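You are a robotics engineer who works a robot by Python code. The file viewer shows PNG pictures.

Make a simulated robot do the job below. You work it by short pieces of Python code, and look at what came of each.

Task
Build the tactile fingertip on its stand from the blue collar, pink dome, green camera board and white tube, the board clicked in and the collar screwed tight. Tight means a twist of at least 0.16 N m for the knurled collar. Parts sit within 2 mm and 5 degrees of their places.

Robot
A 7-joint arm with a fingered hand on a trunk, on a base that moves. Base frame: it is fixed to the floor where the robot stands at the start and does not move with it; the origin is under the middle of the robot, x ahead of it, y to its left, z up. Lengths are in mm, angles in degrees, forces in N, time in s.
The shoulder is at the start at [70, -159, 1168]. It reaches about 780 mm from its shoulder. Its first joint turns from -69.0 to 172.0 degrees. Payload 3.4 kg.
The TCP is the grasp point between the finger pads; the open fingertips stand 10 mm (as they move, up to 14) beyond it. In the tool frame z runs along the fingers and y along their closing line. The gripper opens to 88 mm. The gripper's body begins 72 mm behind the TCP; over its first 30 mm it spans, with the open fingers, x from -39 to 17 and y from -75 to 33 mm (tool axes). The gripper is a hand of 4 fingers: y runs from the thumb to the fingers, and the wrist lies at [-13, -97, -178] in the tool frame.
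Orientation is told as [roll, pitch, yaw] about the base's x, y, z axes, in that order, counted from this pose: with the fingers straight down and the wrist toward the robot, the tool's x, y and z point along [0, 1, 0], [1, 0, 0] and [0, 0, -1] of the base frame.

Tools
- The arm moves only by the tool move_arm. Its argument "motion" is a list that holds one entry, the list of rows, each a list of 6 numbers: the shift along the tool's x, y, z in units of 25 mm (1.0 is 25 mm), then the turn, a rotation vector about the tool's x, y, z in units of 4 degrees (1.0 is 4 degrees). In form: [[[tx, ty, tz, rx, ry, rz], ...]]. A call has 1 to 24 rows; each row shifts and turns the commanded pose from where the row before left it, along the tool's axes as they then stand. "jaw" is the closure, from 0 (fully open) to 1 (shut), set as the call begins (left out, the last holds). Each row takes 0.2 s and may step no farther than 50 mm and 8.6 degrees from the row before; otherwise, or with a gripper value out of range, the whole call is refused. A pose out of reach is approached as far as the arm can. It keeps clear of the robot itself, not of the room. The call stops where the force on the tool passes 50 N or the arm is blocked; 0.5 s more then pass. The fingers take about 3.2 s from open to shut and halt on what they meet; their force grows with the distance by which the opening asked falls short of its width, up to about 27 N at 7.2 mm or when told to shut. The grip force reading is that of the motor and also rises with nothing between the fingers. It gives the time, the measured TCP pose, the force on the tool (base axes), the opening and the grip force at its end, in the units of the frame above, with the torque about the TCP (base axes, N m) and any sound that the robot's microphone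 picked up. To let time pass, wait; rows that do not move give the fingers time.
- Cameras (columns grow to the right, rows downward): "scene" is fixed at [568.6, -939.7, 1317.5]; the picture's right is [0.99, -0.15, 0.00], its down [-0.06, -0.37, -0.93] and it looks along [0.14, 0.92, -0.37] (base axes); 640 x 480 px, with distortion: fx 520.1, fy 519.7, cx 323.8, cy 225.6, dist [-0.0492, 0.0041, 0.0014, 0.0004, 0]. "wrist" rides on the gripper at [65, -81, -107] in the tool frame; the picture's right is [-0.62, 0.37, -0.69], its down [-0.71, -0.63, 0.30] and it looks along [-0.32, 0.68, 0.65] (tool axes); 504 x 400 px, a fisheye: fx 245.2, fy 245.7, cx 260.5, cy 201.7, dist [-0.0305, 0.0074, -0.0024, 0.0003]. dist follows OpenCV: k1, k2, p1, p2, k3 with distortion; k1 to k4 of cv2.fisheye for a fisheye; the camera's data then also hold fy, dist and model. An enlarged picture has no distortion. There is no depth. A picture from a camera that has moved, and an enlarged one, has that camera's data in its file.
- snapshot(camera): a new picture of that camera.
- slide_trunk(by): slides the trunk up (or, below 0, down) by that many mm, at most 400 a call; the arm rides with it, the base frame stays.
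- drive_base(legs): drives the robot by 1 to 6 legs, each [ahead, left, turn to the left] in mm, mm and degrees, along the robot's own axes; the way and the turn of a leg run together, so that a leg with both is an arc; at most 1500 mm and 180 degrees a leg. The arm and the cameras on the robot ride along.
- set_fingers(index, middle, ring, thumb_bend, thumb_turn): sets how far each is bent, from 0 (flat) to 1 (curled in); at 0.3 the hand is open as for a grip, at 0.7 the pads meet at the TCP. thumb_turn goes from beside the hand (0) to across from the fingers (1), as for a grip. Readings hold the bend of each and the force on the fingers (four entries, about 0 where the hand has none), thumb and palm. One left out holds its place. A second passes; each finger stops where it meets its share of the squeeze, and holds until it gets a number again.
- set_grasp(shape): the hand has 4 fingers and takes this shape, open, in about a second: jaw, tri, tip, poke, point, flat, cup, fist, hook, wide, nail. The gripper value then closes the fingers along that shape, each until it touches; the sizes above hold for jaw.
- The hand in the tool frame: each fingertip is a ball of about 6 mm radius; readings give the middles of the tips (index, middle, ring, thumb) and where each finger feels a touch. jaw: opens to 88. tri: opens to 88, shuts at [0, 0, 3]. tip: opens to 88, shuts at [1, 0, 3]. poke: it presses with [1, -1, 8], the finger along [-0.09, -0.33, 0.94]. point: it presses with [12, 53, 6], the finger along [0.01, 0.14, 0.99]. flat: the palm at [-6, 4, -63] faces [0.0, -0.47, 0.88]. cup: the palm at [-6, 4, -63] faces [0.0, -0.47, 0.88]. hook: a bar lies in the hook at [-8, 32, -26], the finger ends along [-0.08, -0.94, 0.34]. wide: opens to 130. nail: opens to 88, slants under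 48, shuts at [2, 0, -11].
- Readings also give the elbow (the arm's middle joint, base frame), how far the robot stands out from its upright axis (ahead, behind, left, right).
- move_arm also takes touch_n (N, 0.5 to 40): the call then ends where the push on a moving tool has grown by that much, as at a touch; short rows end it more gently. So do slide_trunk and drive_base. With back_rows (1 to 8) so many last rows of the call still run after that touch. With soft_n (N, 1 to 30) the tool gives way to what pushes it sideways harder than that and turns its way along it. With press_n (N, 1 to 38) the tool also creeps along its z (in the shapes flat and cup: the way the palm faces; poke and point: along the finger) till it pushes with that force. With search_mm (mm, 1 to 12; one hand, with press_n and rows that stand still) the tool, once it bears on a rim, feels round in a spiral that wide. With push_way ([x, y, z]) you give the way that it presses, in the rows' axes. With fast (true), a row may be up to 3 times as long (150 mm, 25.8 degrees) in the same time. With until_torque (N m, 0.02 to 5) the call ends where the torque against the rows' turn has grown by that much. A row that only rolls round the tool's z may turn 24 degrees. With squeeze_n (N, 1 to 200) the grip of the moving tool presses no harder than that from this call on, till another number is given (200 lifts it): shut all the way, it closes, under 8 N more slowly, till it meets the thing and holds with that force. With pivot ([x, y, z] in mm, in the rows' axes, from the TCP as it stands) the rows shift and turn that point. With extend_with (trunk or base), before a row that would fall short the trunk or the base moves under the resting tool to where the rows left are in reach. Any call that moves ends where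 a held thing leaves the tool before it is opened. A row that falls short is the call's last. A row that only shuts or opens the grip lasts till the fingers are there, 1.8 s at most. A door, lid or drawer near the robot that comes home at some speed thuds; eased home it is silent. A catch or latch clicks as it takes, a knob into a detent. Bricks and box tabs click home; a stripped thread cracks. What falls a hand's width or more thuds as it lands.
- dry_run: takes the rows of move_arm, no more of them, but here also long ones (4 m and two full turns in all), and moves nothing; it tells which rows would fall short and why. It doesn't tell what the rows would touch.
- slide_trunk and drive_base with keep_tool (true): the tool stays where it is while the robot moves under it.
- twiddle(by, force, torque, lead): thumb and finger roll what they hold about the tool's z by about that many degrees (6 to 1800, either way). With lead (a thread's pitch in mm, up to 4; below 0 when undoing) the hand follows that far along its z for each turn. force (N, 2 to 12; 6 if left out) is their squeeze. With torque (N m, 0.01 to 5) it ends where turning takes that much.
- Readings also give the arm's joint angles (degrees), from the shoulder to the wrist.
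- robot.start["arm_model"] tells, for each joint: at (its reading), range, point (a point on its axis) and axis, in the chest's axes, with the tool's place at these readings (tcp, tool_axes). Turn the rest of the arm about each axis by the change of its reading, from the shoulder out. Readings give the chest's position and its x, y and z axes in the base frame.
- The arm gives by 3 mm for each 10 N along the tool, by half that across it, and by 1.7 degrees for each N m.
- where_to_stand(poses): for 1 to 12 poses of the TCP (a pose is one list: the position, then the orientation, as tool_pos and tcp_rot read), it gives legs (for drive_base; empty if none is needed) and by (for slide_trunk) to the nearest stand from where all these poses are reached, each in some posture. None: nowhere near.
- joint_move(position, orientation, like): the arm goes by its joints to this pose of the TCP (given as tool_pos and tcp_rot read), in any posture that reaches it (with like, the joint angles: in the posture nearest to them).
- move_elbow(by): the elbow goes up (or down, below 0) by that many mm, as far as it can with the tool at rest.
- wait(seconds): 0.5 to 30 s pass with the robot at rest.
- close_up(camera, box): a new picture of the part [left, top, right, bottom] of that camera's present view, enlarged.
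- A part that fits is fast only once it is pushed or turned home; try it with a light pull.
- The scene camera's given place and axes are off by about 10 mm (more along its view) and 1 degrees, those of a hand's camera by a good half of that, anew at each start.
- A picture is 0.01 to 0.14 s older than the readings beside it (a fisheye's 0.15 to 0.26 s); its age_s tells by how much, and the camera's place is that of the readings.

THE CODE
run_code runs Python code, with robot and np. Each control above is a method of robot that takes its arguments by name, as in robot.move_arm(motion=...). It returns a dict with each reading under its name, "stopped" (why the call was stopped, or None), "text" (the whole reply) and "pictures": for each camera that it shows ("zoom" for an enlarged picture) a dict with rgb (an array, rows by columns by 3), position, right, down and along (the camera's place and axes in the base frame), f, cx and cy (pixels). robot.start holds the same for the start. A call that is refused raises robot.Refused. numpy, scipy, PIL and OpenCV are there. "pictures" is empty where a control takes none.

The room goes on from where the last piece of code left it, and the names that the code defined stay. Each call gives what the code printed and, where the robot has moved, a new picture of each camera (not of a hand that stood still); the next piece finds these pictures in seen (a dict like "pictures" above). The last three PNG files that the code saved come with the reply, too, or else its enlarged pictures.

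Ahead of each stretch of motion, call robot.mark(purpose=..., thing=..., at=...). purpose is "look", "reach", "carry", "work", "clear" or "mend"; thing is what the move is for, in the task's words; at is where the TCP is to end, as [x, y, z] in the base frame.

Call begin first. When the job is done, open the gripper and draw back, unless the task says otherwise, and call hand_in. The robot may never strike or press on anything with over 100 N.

Request:
begin()

```text
The code runs in /workdir/runs/start0.
clock: 0.0
tool_pos: [408.6, -444.4, 1196.4]
tcp_rot: [0.2, 0.0, 0.0]
ft_force: [0.4, 0.0, 0.3]
torque: [-0.01, -0.01, 0.05]
finger_gap: 87.5
finger_force: 0.1
shape: jaw
bend: [0.3, 0.3, 0.3, 0.3, 0.97]
finger forces: [0.1, 0.0, 0.0, 0.1, 0.1, 0.0]
fingertips: [[5.1, 49.8, 1.4], [-8.8, 49.7, 3.4], [-23.0, 50.0, 0.2], [0.1, -50.0, 0.8]]
joint angles: [169.6, 9.3, -51.6, 93.1, 38.5, -54.7, -69.4]
elbow: [134.6, -227.2, 1435.7]
trunk travel left (down, up): [-791.0, 49.0]
robot x, y, heading: [-1.8, -0.0, -0.0]
stands out: [472.0, 225.0, 222.0, 506.0]
chest position: [-0.5, -0.8, 1168.4]
chest axes: [[1.0, 0.0, -0.0001], [0.0, 1.0, 0.0014], [0.0001, -0.0014, 1.0]]
at 0 s; pictures: scene, wrist
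```

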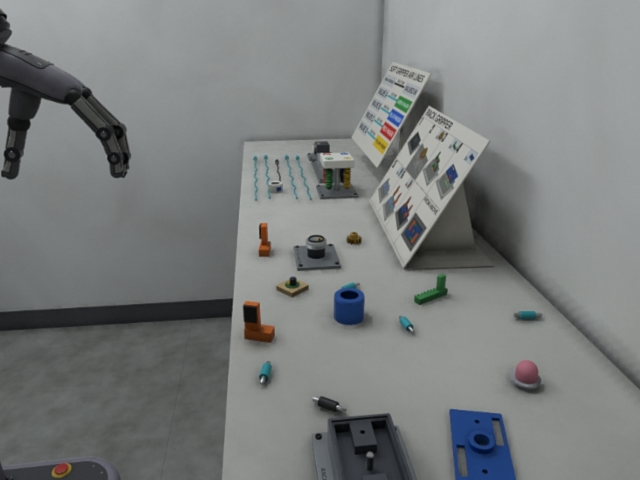

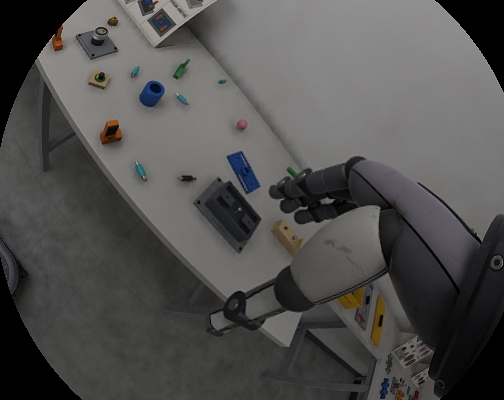

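```python
from PIL import Image
import cv2
print(robot.start.keys())
for k,v in robot.start['pictures'].items():
    print(k,{a:b for a,b in v.items() if a!='rgb'})
print(robot.start['arm_model'])
def cu(cam,box,name):
    r=robot.close_up(camera=cam,box=box)
    p=r['pictures']['zoom']
    Image.fromarray(p['rgb']).save(name)
    return p
z1=cu('scene',[260,215,380,335],'z1.png')
print({a:b for a,b in z1.items() if a!='rgb'},z1['rgb'].shape)
z2=cu('scene',[350,50,510,280],'z2.png')
z3=cu('scene',[480,340,580,410],'z3.png')
```

```text
dict_keys(['stopped', 'text', 'clock', 'tool_pos', 'tcp_rot', 'ft_force', 'torque', 'finger_gap', 'finger_force', 'shape', 'bend', 'finger forces', 'fingertips', 'joint angles', 'elbow', 'trunk travel left (down, up)', 'robot x, y, heading', 'stands out', 'chest position', 'chest axes', 'pictures', 'arm_model'])
scene {'position': array([ 568.6, -939.7, 1317.5]), 'right': array([ 0.9883, -0.1522,  0.    ]), 'down': array([-0.0563, -0.3654, -0.9291]), 'along': array([ 0.1414,  0.9183, -0.3697]), 'f': 520.1, 'cx': 323.8, 'cy': 225.6, 'fy': 519.7, 'dist': array([-0.0492,  0.0041,  0.0014,  0.0004,  0.    ]), 'model': 'radial', 'age_s': 0.084}
wrist {'position': array([ 327.7, -380.1, 1305.2]), 'right': array([ 0.3703, -0.6207,  0.6911]), 'down': array([-0.6295, -0.7149, -0.3047]), 'along': array([ 0.6832, -0.3222, -0.6553]), 'f': 245.2, 'cx': 260.5, 'cy': 201.7, 'fy': 245.7, 'dist': array([-0.0305,  0.0074, -0.0024,  0.0003]), 'model': 'fisheye', 'age_s': 0.198}
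{'at': [169.63, 9.32, -51.63, 93.11, 38.54, -54.66, -69.38], 'range': [[-66.0, 170.0], [-23.0, 147.0], [-147.0, 147.0], [2.0, 144.0], [-164.0, 164.0], [-115.0, 115.0], [-172.0, 172.0]], 'point': [[69.8, -90.4, 0.4], [69.8, -157.1, 0.5], [84.7, -170.6, 82.0], [136.3, -224.1, 265.4], [196.3, -301.3, 265.8], [311.0, -453.2, 208.6], [344.1, -453.3, 164.7]], 'axis': [[0.0, -1.0, 0.0014], [0.9837, -0.0003, -0.1799], [0.1775, -0.1605, 0.9709], [0.7893, 0.6126, -0.043], [0.5774, -0.7641, -0.2877], [-0.7476, -0.3531, -0.5625], [0.6017, -0.0016, -0.7987]], 'slides': [False, False, False, False, False, False, False], 'tcp': [407.9, -441.0, 30.8], 'tool_axes': [[0.0001, 1.0, -0.0019], [1.0, -0.0001, -0.0001], [-0.0001, -0.0019, -1.0]]}
{'position': array([ 568.6, -939.7, 1317.5]), 'right': array([ 0.9883, -0.1522,  0.    ]), 'down': array([-0.0563, -0.3654, -0.9291]), 'along': array([ 0.1414,  0.9183, -0.3697]), 'f': 2074.8, 'cx': 335.1, 'cy': 42.2, 'age_s': 0.084} (480, 640, 3)
at 0 s; pictures: z1.png, z2.png, z3.png
```

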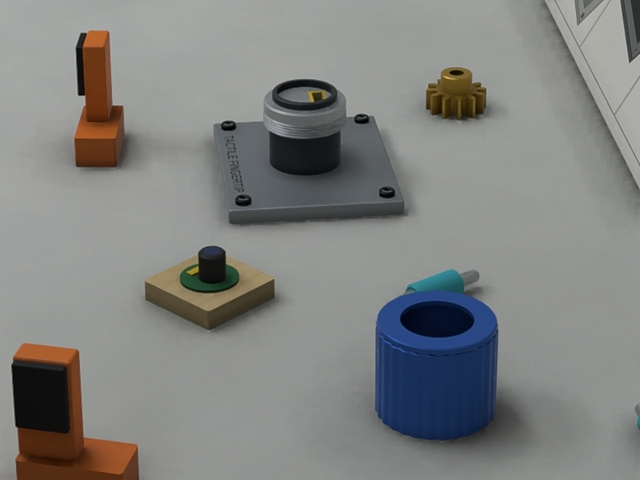

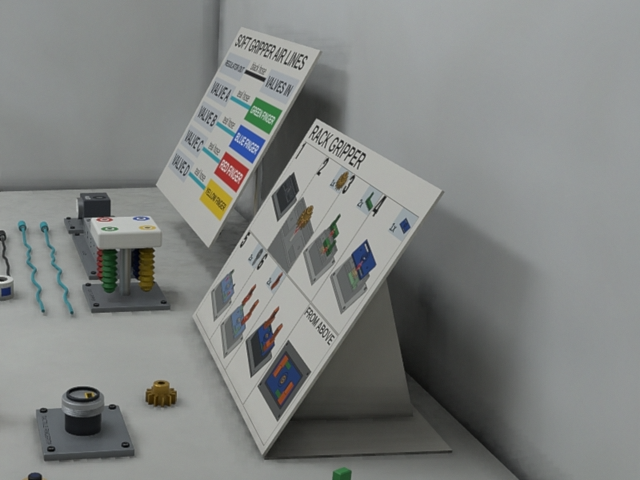

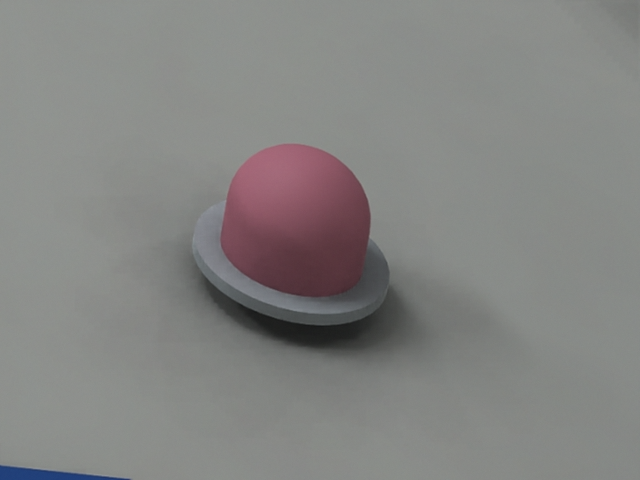

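```python
z4=cu('scene',[240,140,370,215],'z1.png')
z5=cu('scene',[290,225,345,275],'z2.png')
z6=cu('wrist',[320,270,470,400],'z3.png')
```

```text
at 0 s; pictures: z1.png, z2.png, z3.png
```

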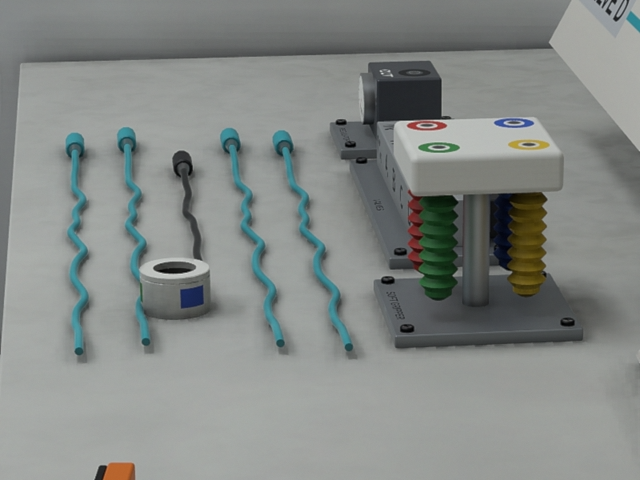

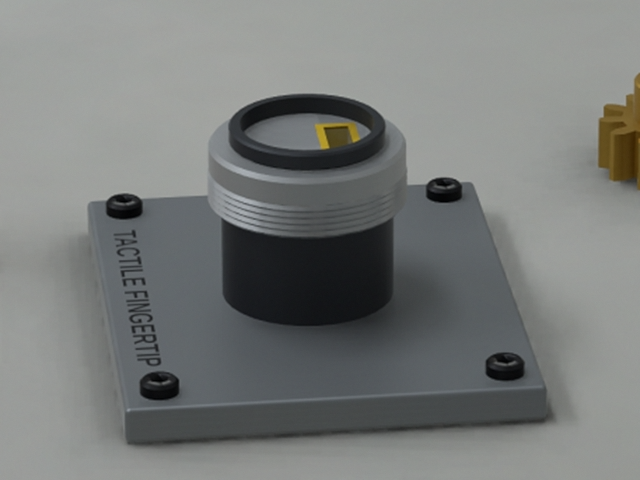

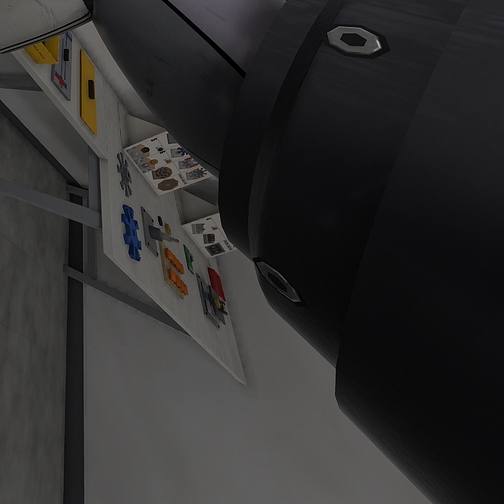

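```python
z7=cu('scene',[255,170,295,200],'z1.png')
z8=cu('scene',[273,268,313,298],'z2.png')
z9=cu('scene',[320,280,380,330],'z3.png')
for z in (z5,z7,z8,z9,z3): print(z['f'],z['cx'],z['cy'],z['along'])
```

```text
4989.0 380.5 5.8 [ 0.1414  0.9183 -0.3697]
7596.6 1034.1 834.5 [ 0.1414  0.9183 -0.3697]
7596.6 769.8 -599.1 [ 0.1414  0.9183 -0.3697]
4971.7 69.4 -520.3 [ 0.1414  0.9183 -0.3697]
3221.7 -973.4 -696.7 [ 0.1414  0.9183 -0.3697]
at 0 s; pictures: z1.png, z2.png, z3.png
```

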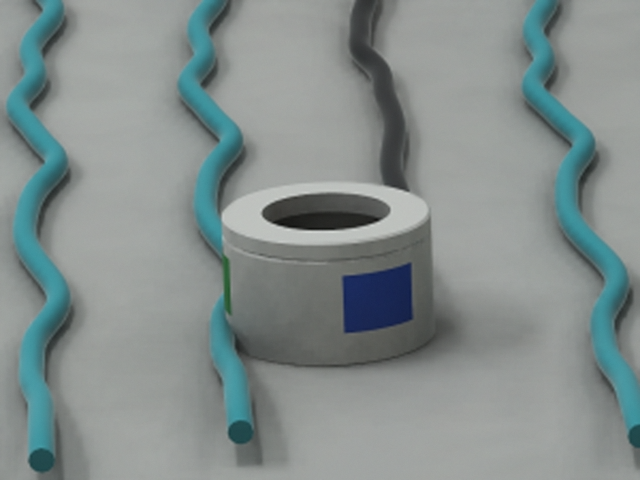

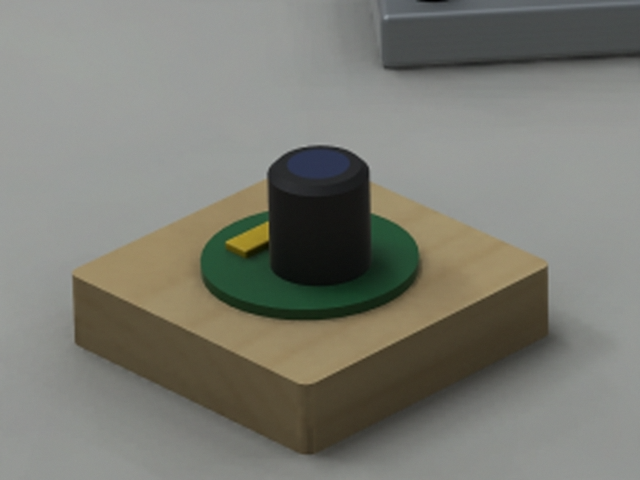

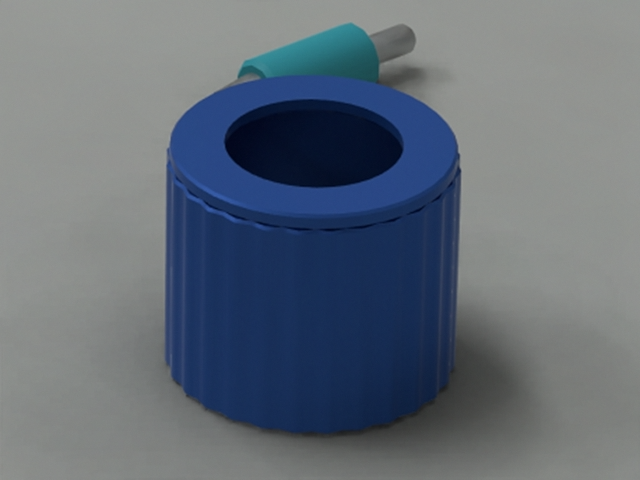

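```python
w1=cu('wrist',[60,10,140,90],'z1.png')
w2=cu('wrist',[80,55,170,125],'z2.png')
w3=cu('wrist',[200,90,290,180],'z3.png')
for z in (w1,w2,w3): print({a:b for a,b in z.items() if a!='rgb'},z['rgb'].shape)
```

```text
{'position': array([ 327.7, -380.1, 1305.2]), 'right': array([ 0.3703, -0.6207,  0.6911]), 'down': array([-0.6295, -0.7149, -0.3047]), 'along': array([ 0.6832, -0.3222, -0.6553]), 'f': 315.5, 'cx': 676.4, 'cy': 676.4, 'age_s': 0.198} (504, 504, 3)
{'position': array([ 327.7, -380.1, 1305.2]), 'right': array([ 0.3703, -0.6207,  0.6911]), 'down': array([-0.6295, -0.7149, -0.3047]), 'along': array([ 0.6832, -0.3222, -0.6553]), 'f': 688.6, 'cx': 782.2, 'cy': 686.7, 'age_s': 0.198} (504, 504, 3)
{'position': array([ 327.7, -380.1, 1305.2]), 'right': array([ 0.3703, -0.6207,  0.6911]), 'down': array([-0.6295, -0.7149, -0.3047]), 'along': array([ 0.6832, -0.3222, -0.6553]), 'f': 1210.6, 'cx': 338.2, 'cy': 611.1, 'age_s': 0.198} (504, 504, 3)
at 0 s; pictures: z1.png, z2.png, z3.png
```

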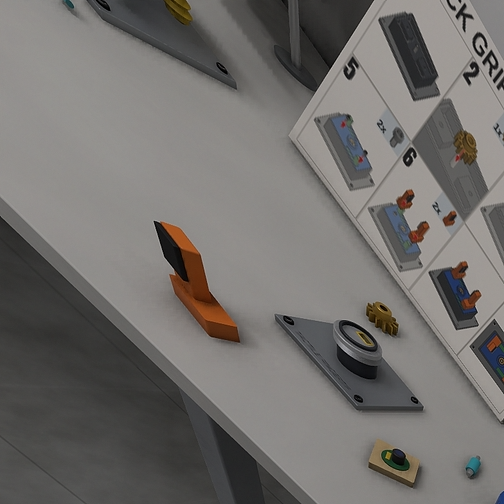

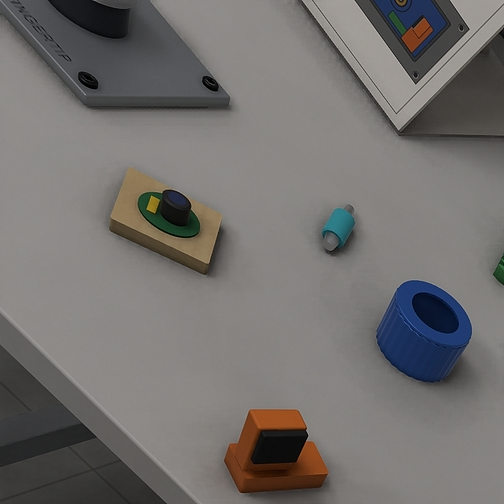

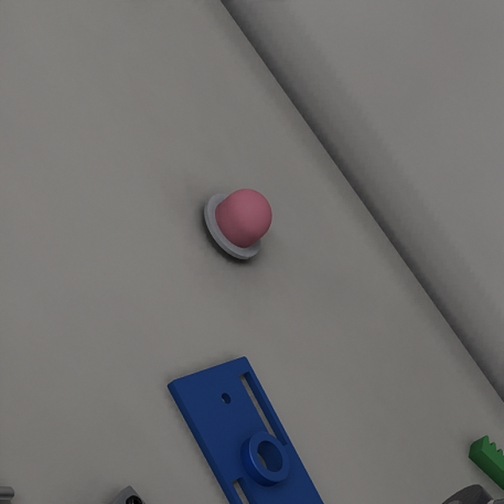

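```python
from scipy.spatial.transform import Rotation as Rot
from scipy.optimize import least_squares
np.set_printoptions(precision=2,suppress=True,linewidth=150)
def camR(p):
    M=np.array([p['right'],p['down'],p['along']]).T
    u,s,vt=np.linalg.svd(M); return u@vt
def Kof(p): return np.array([[p['f'],0,p['cx']],[0,p.get('fy',p['f']),p['cy']],[0,0,1.]])
def rayc(p,uv):
    uv=np.array(uv,float).reshape(-1,1,2)
    m=p.get('model')
    if m=='fisheye': n=cv2.fisheye.undistortPoints(uv,Kof(p),np.array(p['dist'],float))
    elif m=='radial': n=cv2.undistortPoints(uv,Kof(p),np.array(p['dist'],float))
    else: n=(uv-[p['cx'],p['cy']])/p['f']
    n=n.reshape(-1,2); d=np.c_[n,np.ones(len(n))]
    return d/np.linalg.norm(d,axis=1)[:,None]
def ray(p,uv): return (rayc(p,uv)@camR(p).T)
def proj(p,X):
    X=np.array(X,float).reshape(-1,3); c=(X-p['position'])@camR(p)
    m=p.get('model')
    if m=='fisheye':
        r=np.hypot(c[:,0],c[:,1]); th=np.arctan2(r,c[:,2]); k=p['dist']
        td=th*(1+k[0]*th**2+k[1]*th**4+k[2]*th**6+k[3]*th**8)
        return np.c_[p['f']*td*c[:,0]/r+p['cx'],p['fy']*td*c[:,1]/r+p['cy']]
    if m=='radial':
        return cv2.projectPoints(c,np.zeros(3),np.zeros(3),Kof(p),np.array(p['dist'],float))[0].reshape(-1,2)
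    return c[:,:2]/c[:,2:]*p['f']+[p['cx'],p['cy']]
def onz(p,uv,z):
    d=ray(p,uv); t=(z-p['position'][2])/d[:,2]
    return np.squeeze(p['position']+d*t[:,None])
def tri(*obs):
    A=np.zeros((3,3));b=np.zeros(3)
    for p,uv in obs:
        d=ray(p,uv)[0];M=np.eye(3)-np.outer(d,d);A+=M;b+=M@p['position']
    X=np.linalg.solve(A,b)
    return X,[round(float(np.linalg.norm(np.cross(X-p['position'],ray(p,uv)[0]))),2) for p,uv in obs]
print('screw NL',tri((z5,(159,380)),(w2,(88,78))))
print('screw NR',tri((z5,(505,361)),(w2,(211,82))))
print('screw FL',tri((z5,(124,201)),(w1,(288,318))))
print('lens',tri((z8,(318,163)),(w2,(177,200))))
print('collar',tri((z9,(314,143)),(w2,(436,313))))
print('dome',tri((z3,(298,215)),(w3,(246,214))))
w4=cu('wrist',[85,20,115,50],'z1.png')
w5=cu('wrist',[85,64,115,94],'z2.png')
w6=cu('wrist',[227,110,257,140],'z3.png')
for z in (w4,w5,w6): print(z['f'],z['cx'],z['cy'])
```

```text
screw NL (array([669.29,  -8.84, 867.96]), [6.89, 6.89])
screw NR (array([740.7 , -13.93, 869.19]), [6.36, 6.36])
screw FL (array([671.87,  81.55, 869.86]), [7.94, 7.94])
lens (array([645.71, -89.84, 880.99]), [5.99, 5.99])
collar (array([ 728.04, -199.87,  898.49]), [5.14, 5.14])
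dome (array([ 931.88, -409.26,  875.6 ]), [2.67, 2.67])
1209.0 1499.9 1544.9
1639.3 1729.8 1381.8
1880.2 402.0 865.9
at 0 s; pictures: z1.png, z2.png, z3.png
```

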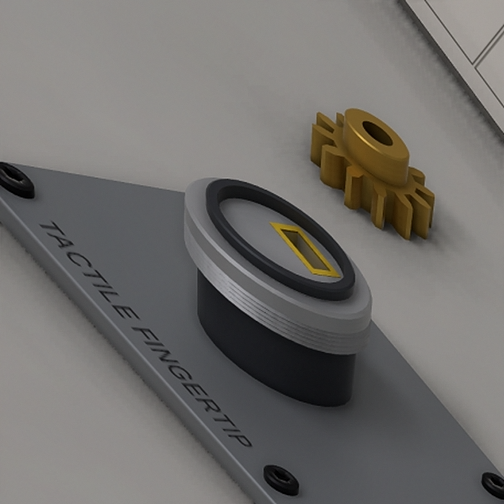

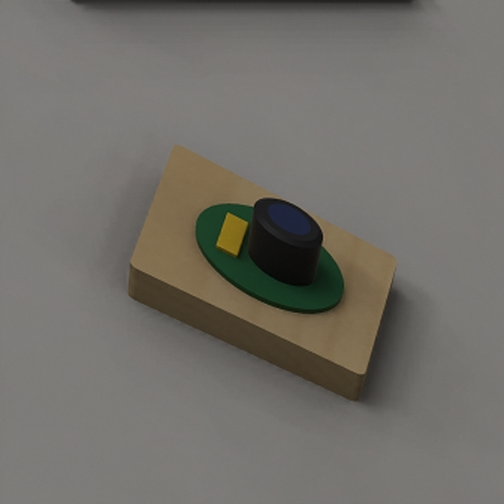

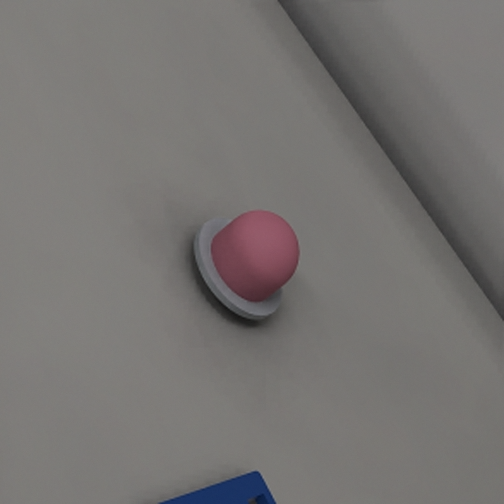

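```python
R0=np.array([[0,1,0],[1,0,0],[0,0,-1.]]).T
def Rof(rpy): return Rot.from_euler('xyz',rpy,degrees=True).as_matrix()@R0
def rpyof(R): return Rot.from_matrix(R@R0.T).as_euler('xyz',degrees=True)
st=robot.start
def tipsW(r): return np.array(r['tool_pos'])+np.array(r['fingertips'])@Rof(r['tcp_rot']).T
def over(p,X,name,rad=None,gain=1.0):
    im=np.clip(p['rgb'].astype(float)*gain,0,255).astype(np.uint8).copy()
    X=np.array(X).reshape(-1,3)
    for x,u in zip(X,proj(p,X)):
        cv2.drawMarker(im,(int(round(u[0])),int(round(u[1]))),(255,0,0),cv2.MARKER_CROSS,8,1)
        if rad:
            d=x-p['position'];d/=np.linalg.norm(d);a=np.cross(d,[0,0,1.]);a/=np.linalg.norm(a);b=np.cross(d,a)
            t=np.linspace(0,2*np.pi,40);c=proj(p,x+rad*(np.outer(np.cos(t),a)+np.outer(np.sin(t),b)))
            cv2.polylines(im,[(c*16).astype(np.int32)],True,(0,255,0),1,cv2.LINE_AA,4)
    Image.fromarray(im).save(name)
h1=cu('scene',[0,60,160,200],'z1.png'); over(h1,tipsW(st),'z1.png',6,1.5)
h2=cu('wrist',[255,155,335,235],'z2.png'); over(h2,tipsW(st),'z2.png',6,1.5)
h3=cu('wrist',[195,275,275,355],'z3.png'); over(h3,tipsW(st),'z3.png',6,1.5)
S=st['pictures']['scene']
print(onz(S,[(243,142),(222,478),(350,139),(640,390),(405,268),(369,201),(493,266)],858))
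print(onz(z7,(330,335),858))
```

```text
[[ 561.21 1153.64  858.  ]
 [ 522.88 -512.03  858.  ]
 [ 998.4  1141.26  858.  ]
 [1074.6  -455.27  858.  ]
 [ 869.    -47.98  858.  ]
 [ 893.11  361.61  858.  ]
 [1046.77  -66.71  858.  ]]
[648.27 484.34 858.  ]
at 0 s; pictures: z1.png, z2.png, z3.png
```

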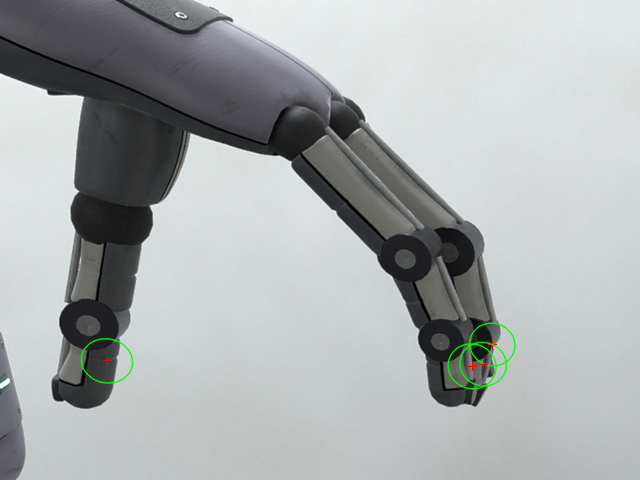

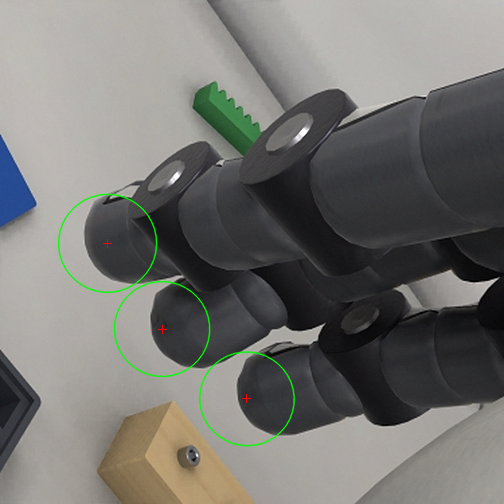

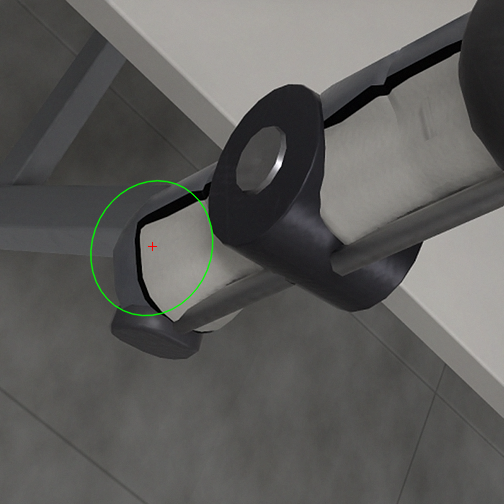

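```python
W=st['pictures']['wrist']
im=Image.fromarray(np.clip(W['rgb']*1.7,0,255).astype(np.uint8)).resize((1512,1200),Image.LANCZOS);im.save('z1.png')
im=Image.fromarray(np.clip(S['rgb']*1.3,0,255).astype(np.uint8)).resize((1280,960),Image.LANCZOS);im.save('z2.png')
print(onz(W,[(45,170),(168,312),(262,377)],0))
print('socket',onz(z5,[(316,124),(353,123),(323,150),(361,143)],905), onz(z5,(307,124),907))
print('socket',onz(w4,[(271,222),(300,226),(342,277),(314,274)],905), onz(w4,(280,236),907))
print('mark',onz(z8,[(226,242),(246,250),(268,224),(268,240)],869), onz(z8,(310,258),868))
print('mark',onz(w5,[(228,213),(247,219),(236,255),(217,249)],869), onz(w5,(270,256),868))
for poses in ([[646,-90,878,0,0,110],[706,34,915,0,0,-40]],[[646,-90,878,0,0,130],[706,34,915,0,0,-20]],[[646,-90,878,0,0,110],[706,34,915,0,0,-40],[648,484,875,0,0,60],[932,-409,875,0,0,-25]],[[646,-90,878,0,0,110],[706,34,915,0,0,-40],[648,484,875,0,0,60]],[[706,34,945,0,0,0],[932,-409,875,0,0,-25],[728,-200,890,0,0,0]]):
    print(robot.where_to_stand(poses=poses)['text'])
```

```text
[[  620.98   148.34     0.  ]
 [  561.02  -875.36     0.  ]
 [  511.77 -1741.03     0.  ]]
socket [[702.65  20.26 905.  ]
 [710.45  19.6  905.  ]
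 [702.15   6.34 905.  ]
 [710.53   8.78 905.  ]] [700.13  15.89 907.  ]
socket [[716.6   46.04 905.  ]
 [725.3   45.78 905.  ]
 [724.25  29.79 905.  ]
 [715.51  30.   905.  ]] [713.5   39.56 907.  ]
mark [[629.75 -96.25 869.  ]
 [632.03 -98.74 869.  ]
 [635.37 -92.28 869.  ]
 [634.98 -96.52 869.  ]] [ 639.87 -100.18  868.  ]
mark [[650.48 -72.24 869.  ]
 [653.39 -74.27 869.  ]
 [643.34 -82.16 869.  ]
 [640.53 -80.11 869.  ]] [651.29 -82.98 868.  ]
legs: [[225.0, 0.0, 0.0]]
by: 0.0
legs: [[225.0, 0.0, 0.0]]
by: -100.0
legs: [[300.0, 0.0, 0.0], [0.0, 0.0, 30.0]]
by: -100.0
legs: [[300.0, 225.0, 0.0]]
by: 0.0
legs: [[300.0, -150.0, 0.0], [0.0, 0.0, 15.0]]
by: -100.0
at 0 s; pictures: scene, wrist, z1.png, z2.png
```

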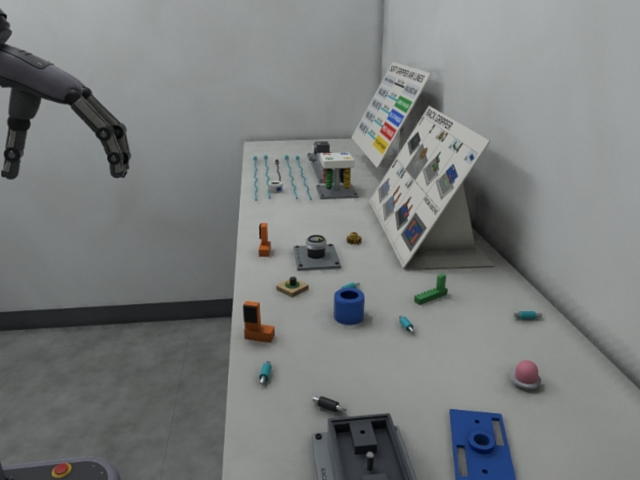

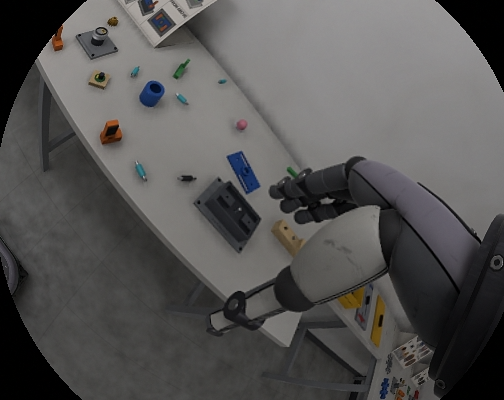

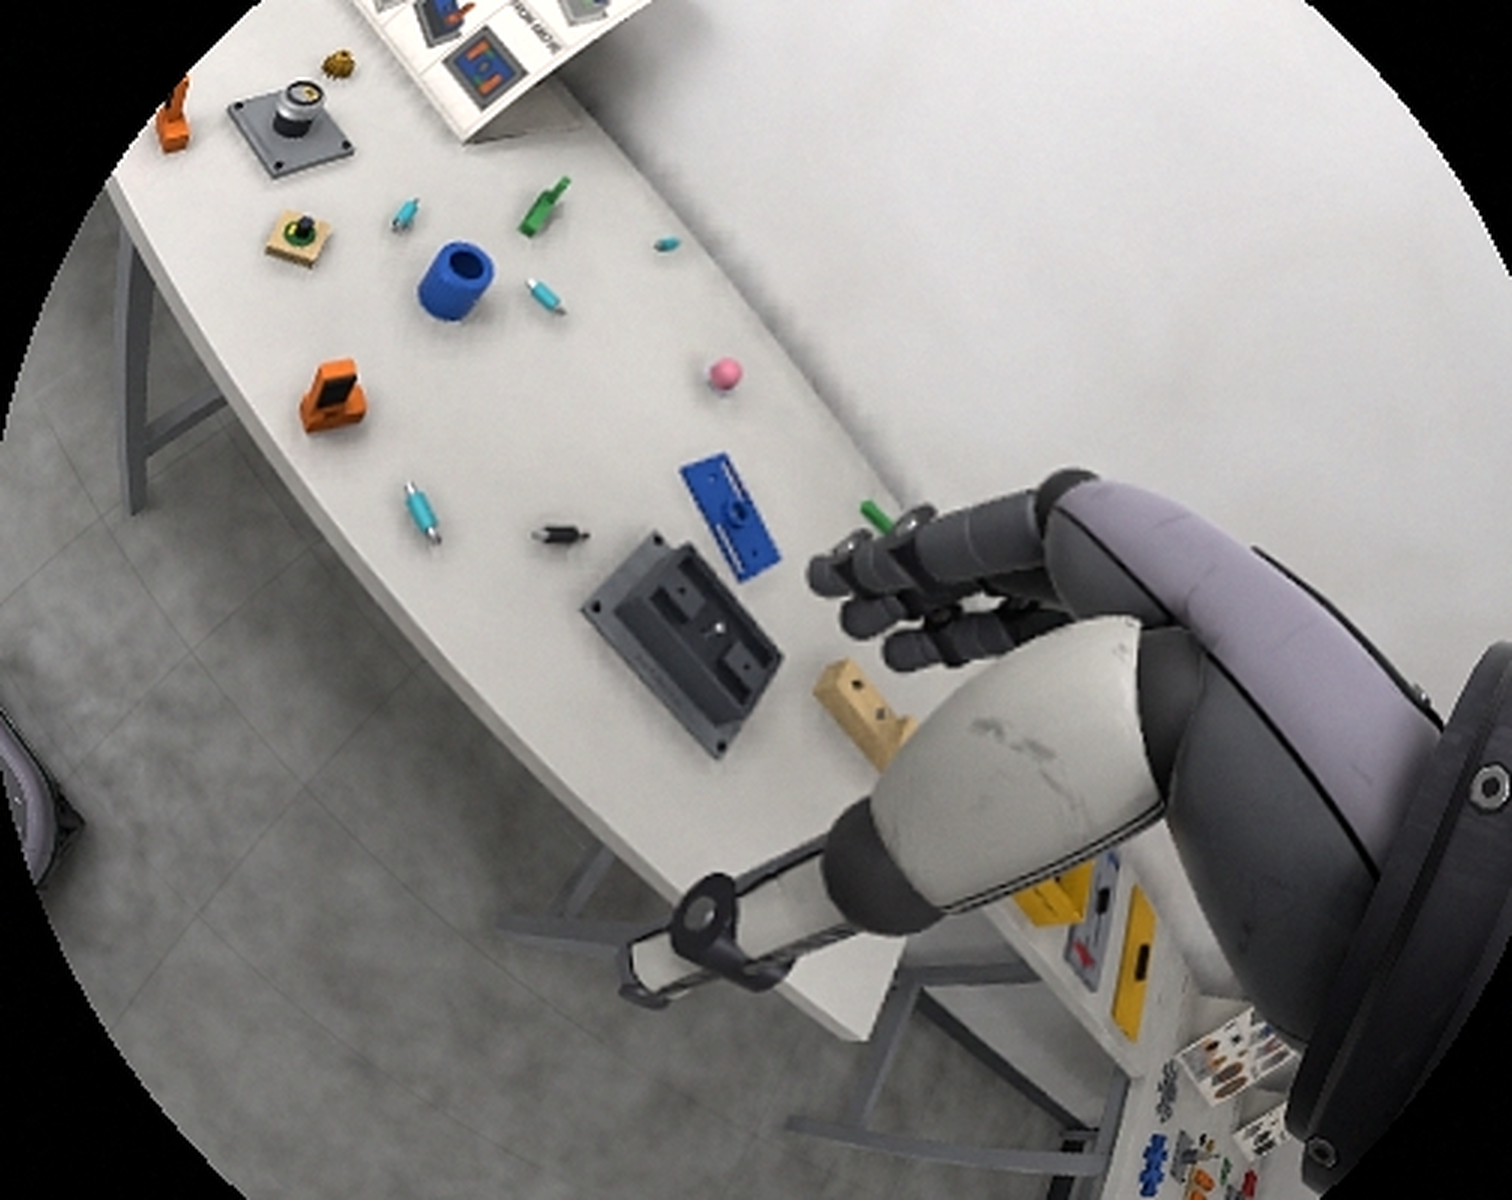

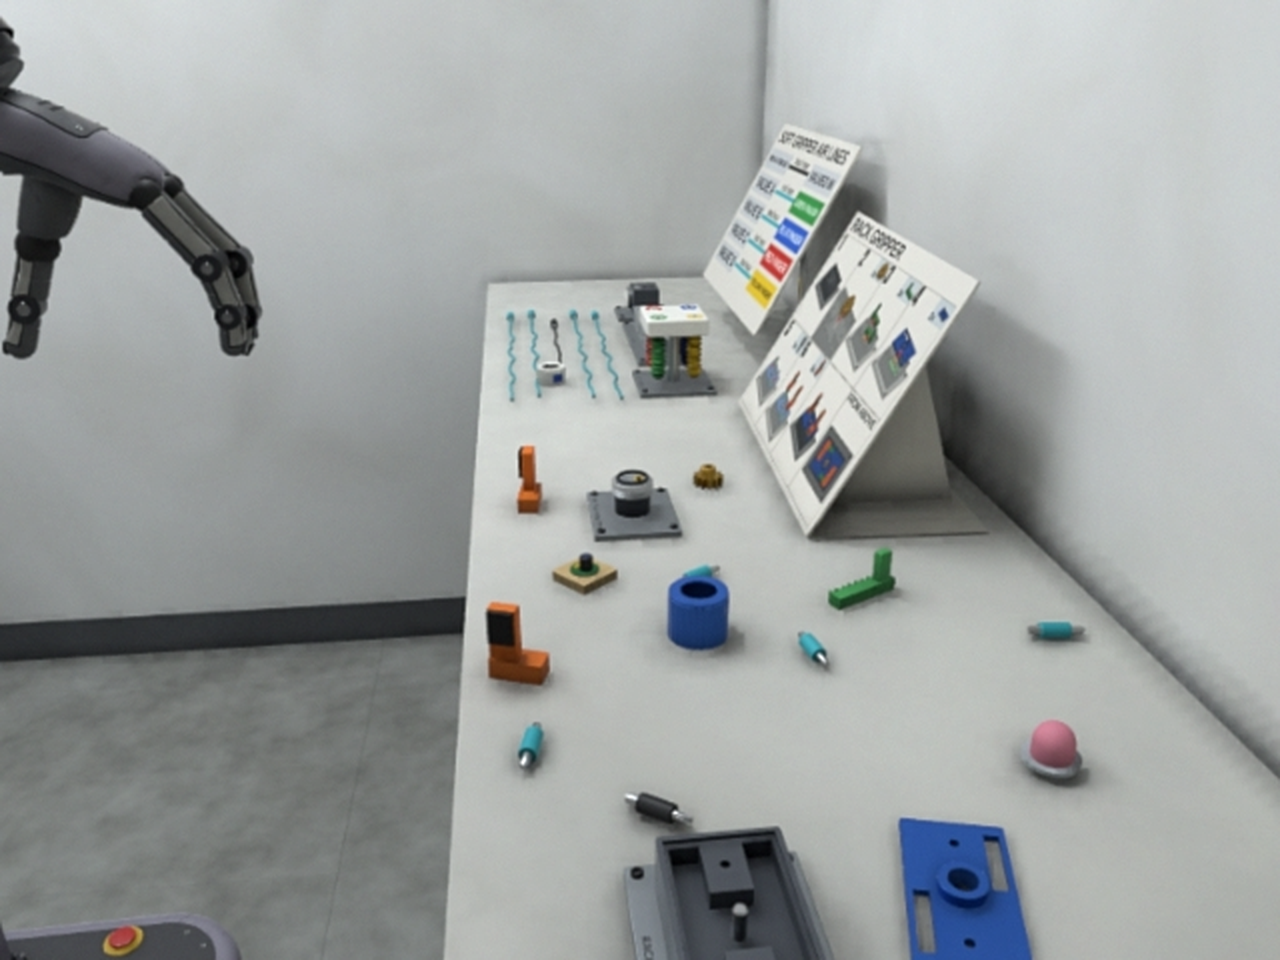

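```python
def zoomat(cam,P,X,half=None):
    u=proj(P,X)[0]
    if cam=='scene': hw,hh=(half or 40),(half or 40)*0.75;Wd,Hh=640,480
    else: hw=hh=half or 22;Wd,Hh=504,400
    box=[int(round(max(0,u[0]-hw))),int(round(max(0,u[1]-hh))),int(round(min(Wd,u[0]+hw))),int(round(min(Hh,u[1]+hh)))]
    return robot.close_up(camera=cam,box=box)['pictures']['zoom']
def crop(p,uv,half=40,scale=4,gain=1.5,label=''):
    x0,y0=int(round(uv[0]))-half,int(round(uv[1]))-half
    M=np.array([[scale,0,-x0*scale],[0,scale,-y0*scale]],float)
    im=cv2.warpAffine(np.clip(p['rgb']*gain,0,255).astype(np.uint8),M,(2*half*scale,2*half*scale),flags=cv2.INTER_CUBIC)
    cv2.putText(im,f'{label} {x0},{y0}',(2,12),cv2.FONT_HERSHEY_SIMPLEX,0.45,(255,255,0),1)
    return im
a1=cu('scene',[305,400,425,480],'z1.png')
a2=cu('scene',[430,400,530,480],'z2.png')
a3=cu('wrist',[188,145,268,225],'z3.png')
```

```text
at 0 s; pictures: z1.png, z2.png, z3.png
```

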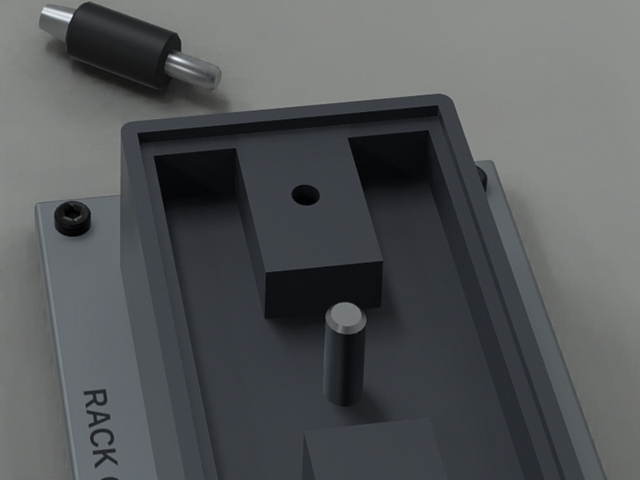

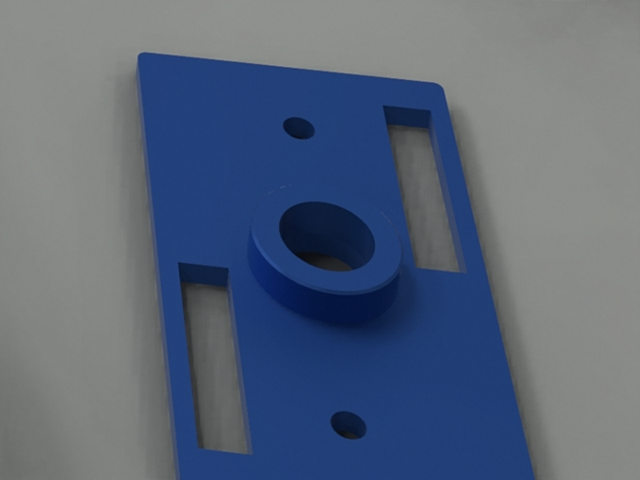

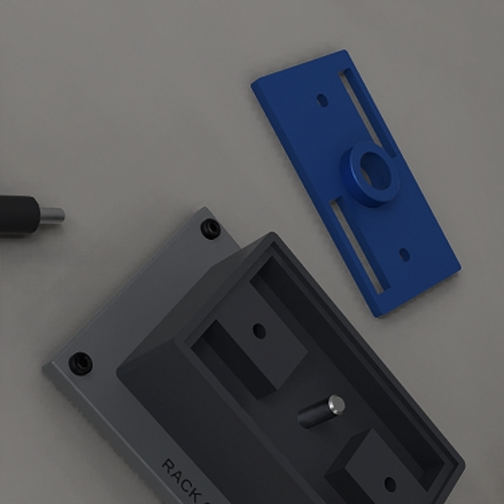

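```python
a4=cu('scene',[285,222,370,278],'z1.png')
a5=cu('wrist',[76,14,122,60],'z2.png')
a6=cu('scene',[0,130,140,200],'z3.png')
```

```text
at 0 s; pictures: z1.png, z2.png, z3.png
```

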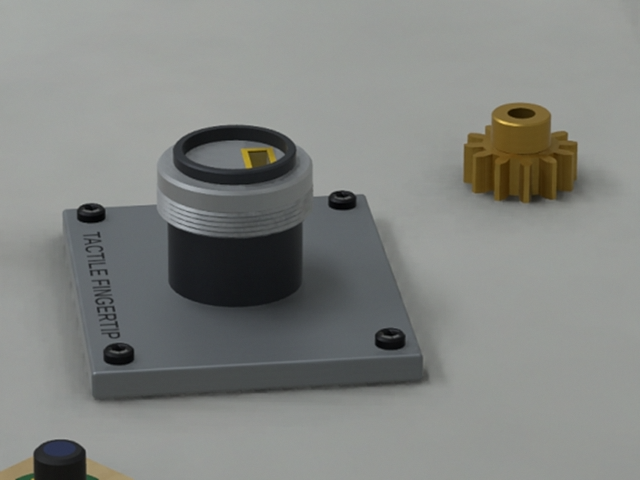

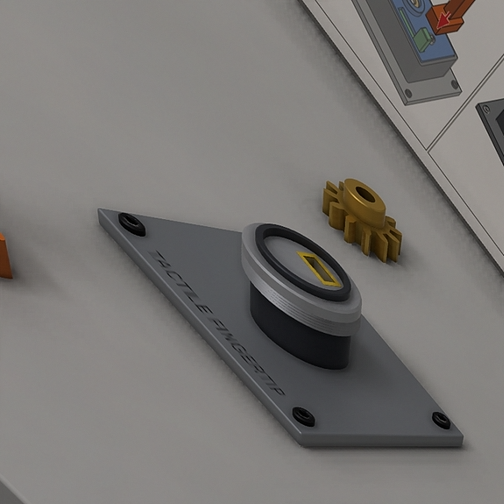

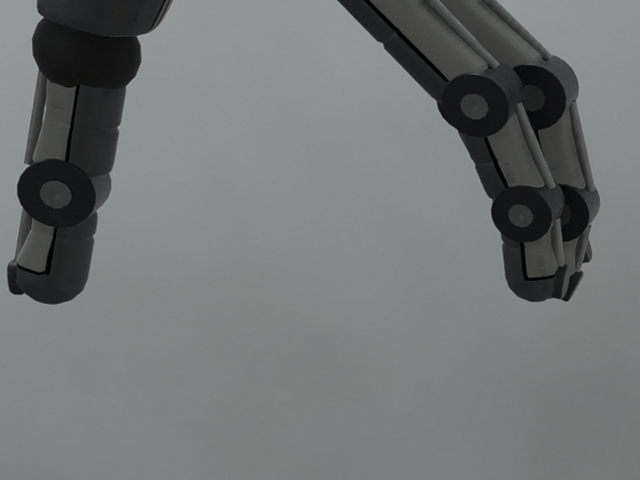

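```python
def save(p,name,gain=1.5,scale=1):
    im=np.clip(p['rgb']*gain,0,255).astype(np.uint8)
    if scale!=1: im=cv2.warpAffine(im,np.array([[scale,0,0],[0,scale,0]],float),(int(im.shape[1]*scale),int(im.shape[0]*scale)),flags=cv2.INTER_CUBIC)
    Image.fromarray(im).save(name)
a7=cu('wrist',[264,178,314,228],'z1.png');save(a7,'z1.png',2,2)
a8=cu('wrist',[200,303,240,343],'z2.png');save(a8,'z2.png',2.5,2)
```

```text
at 0 s; pictures: z1.png, z2.png
```

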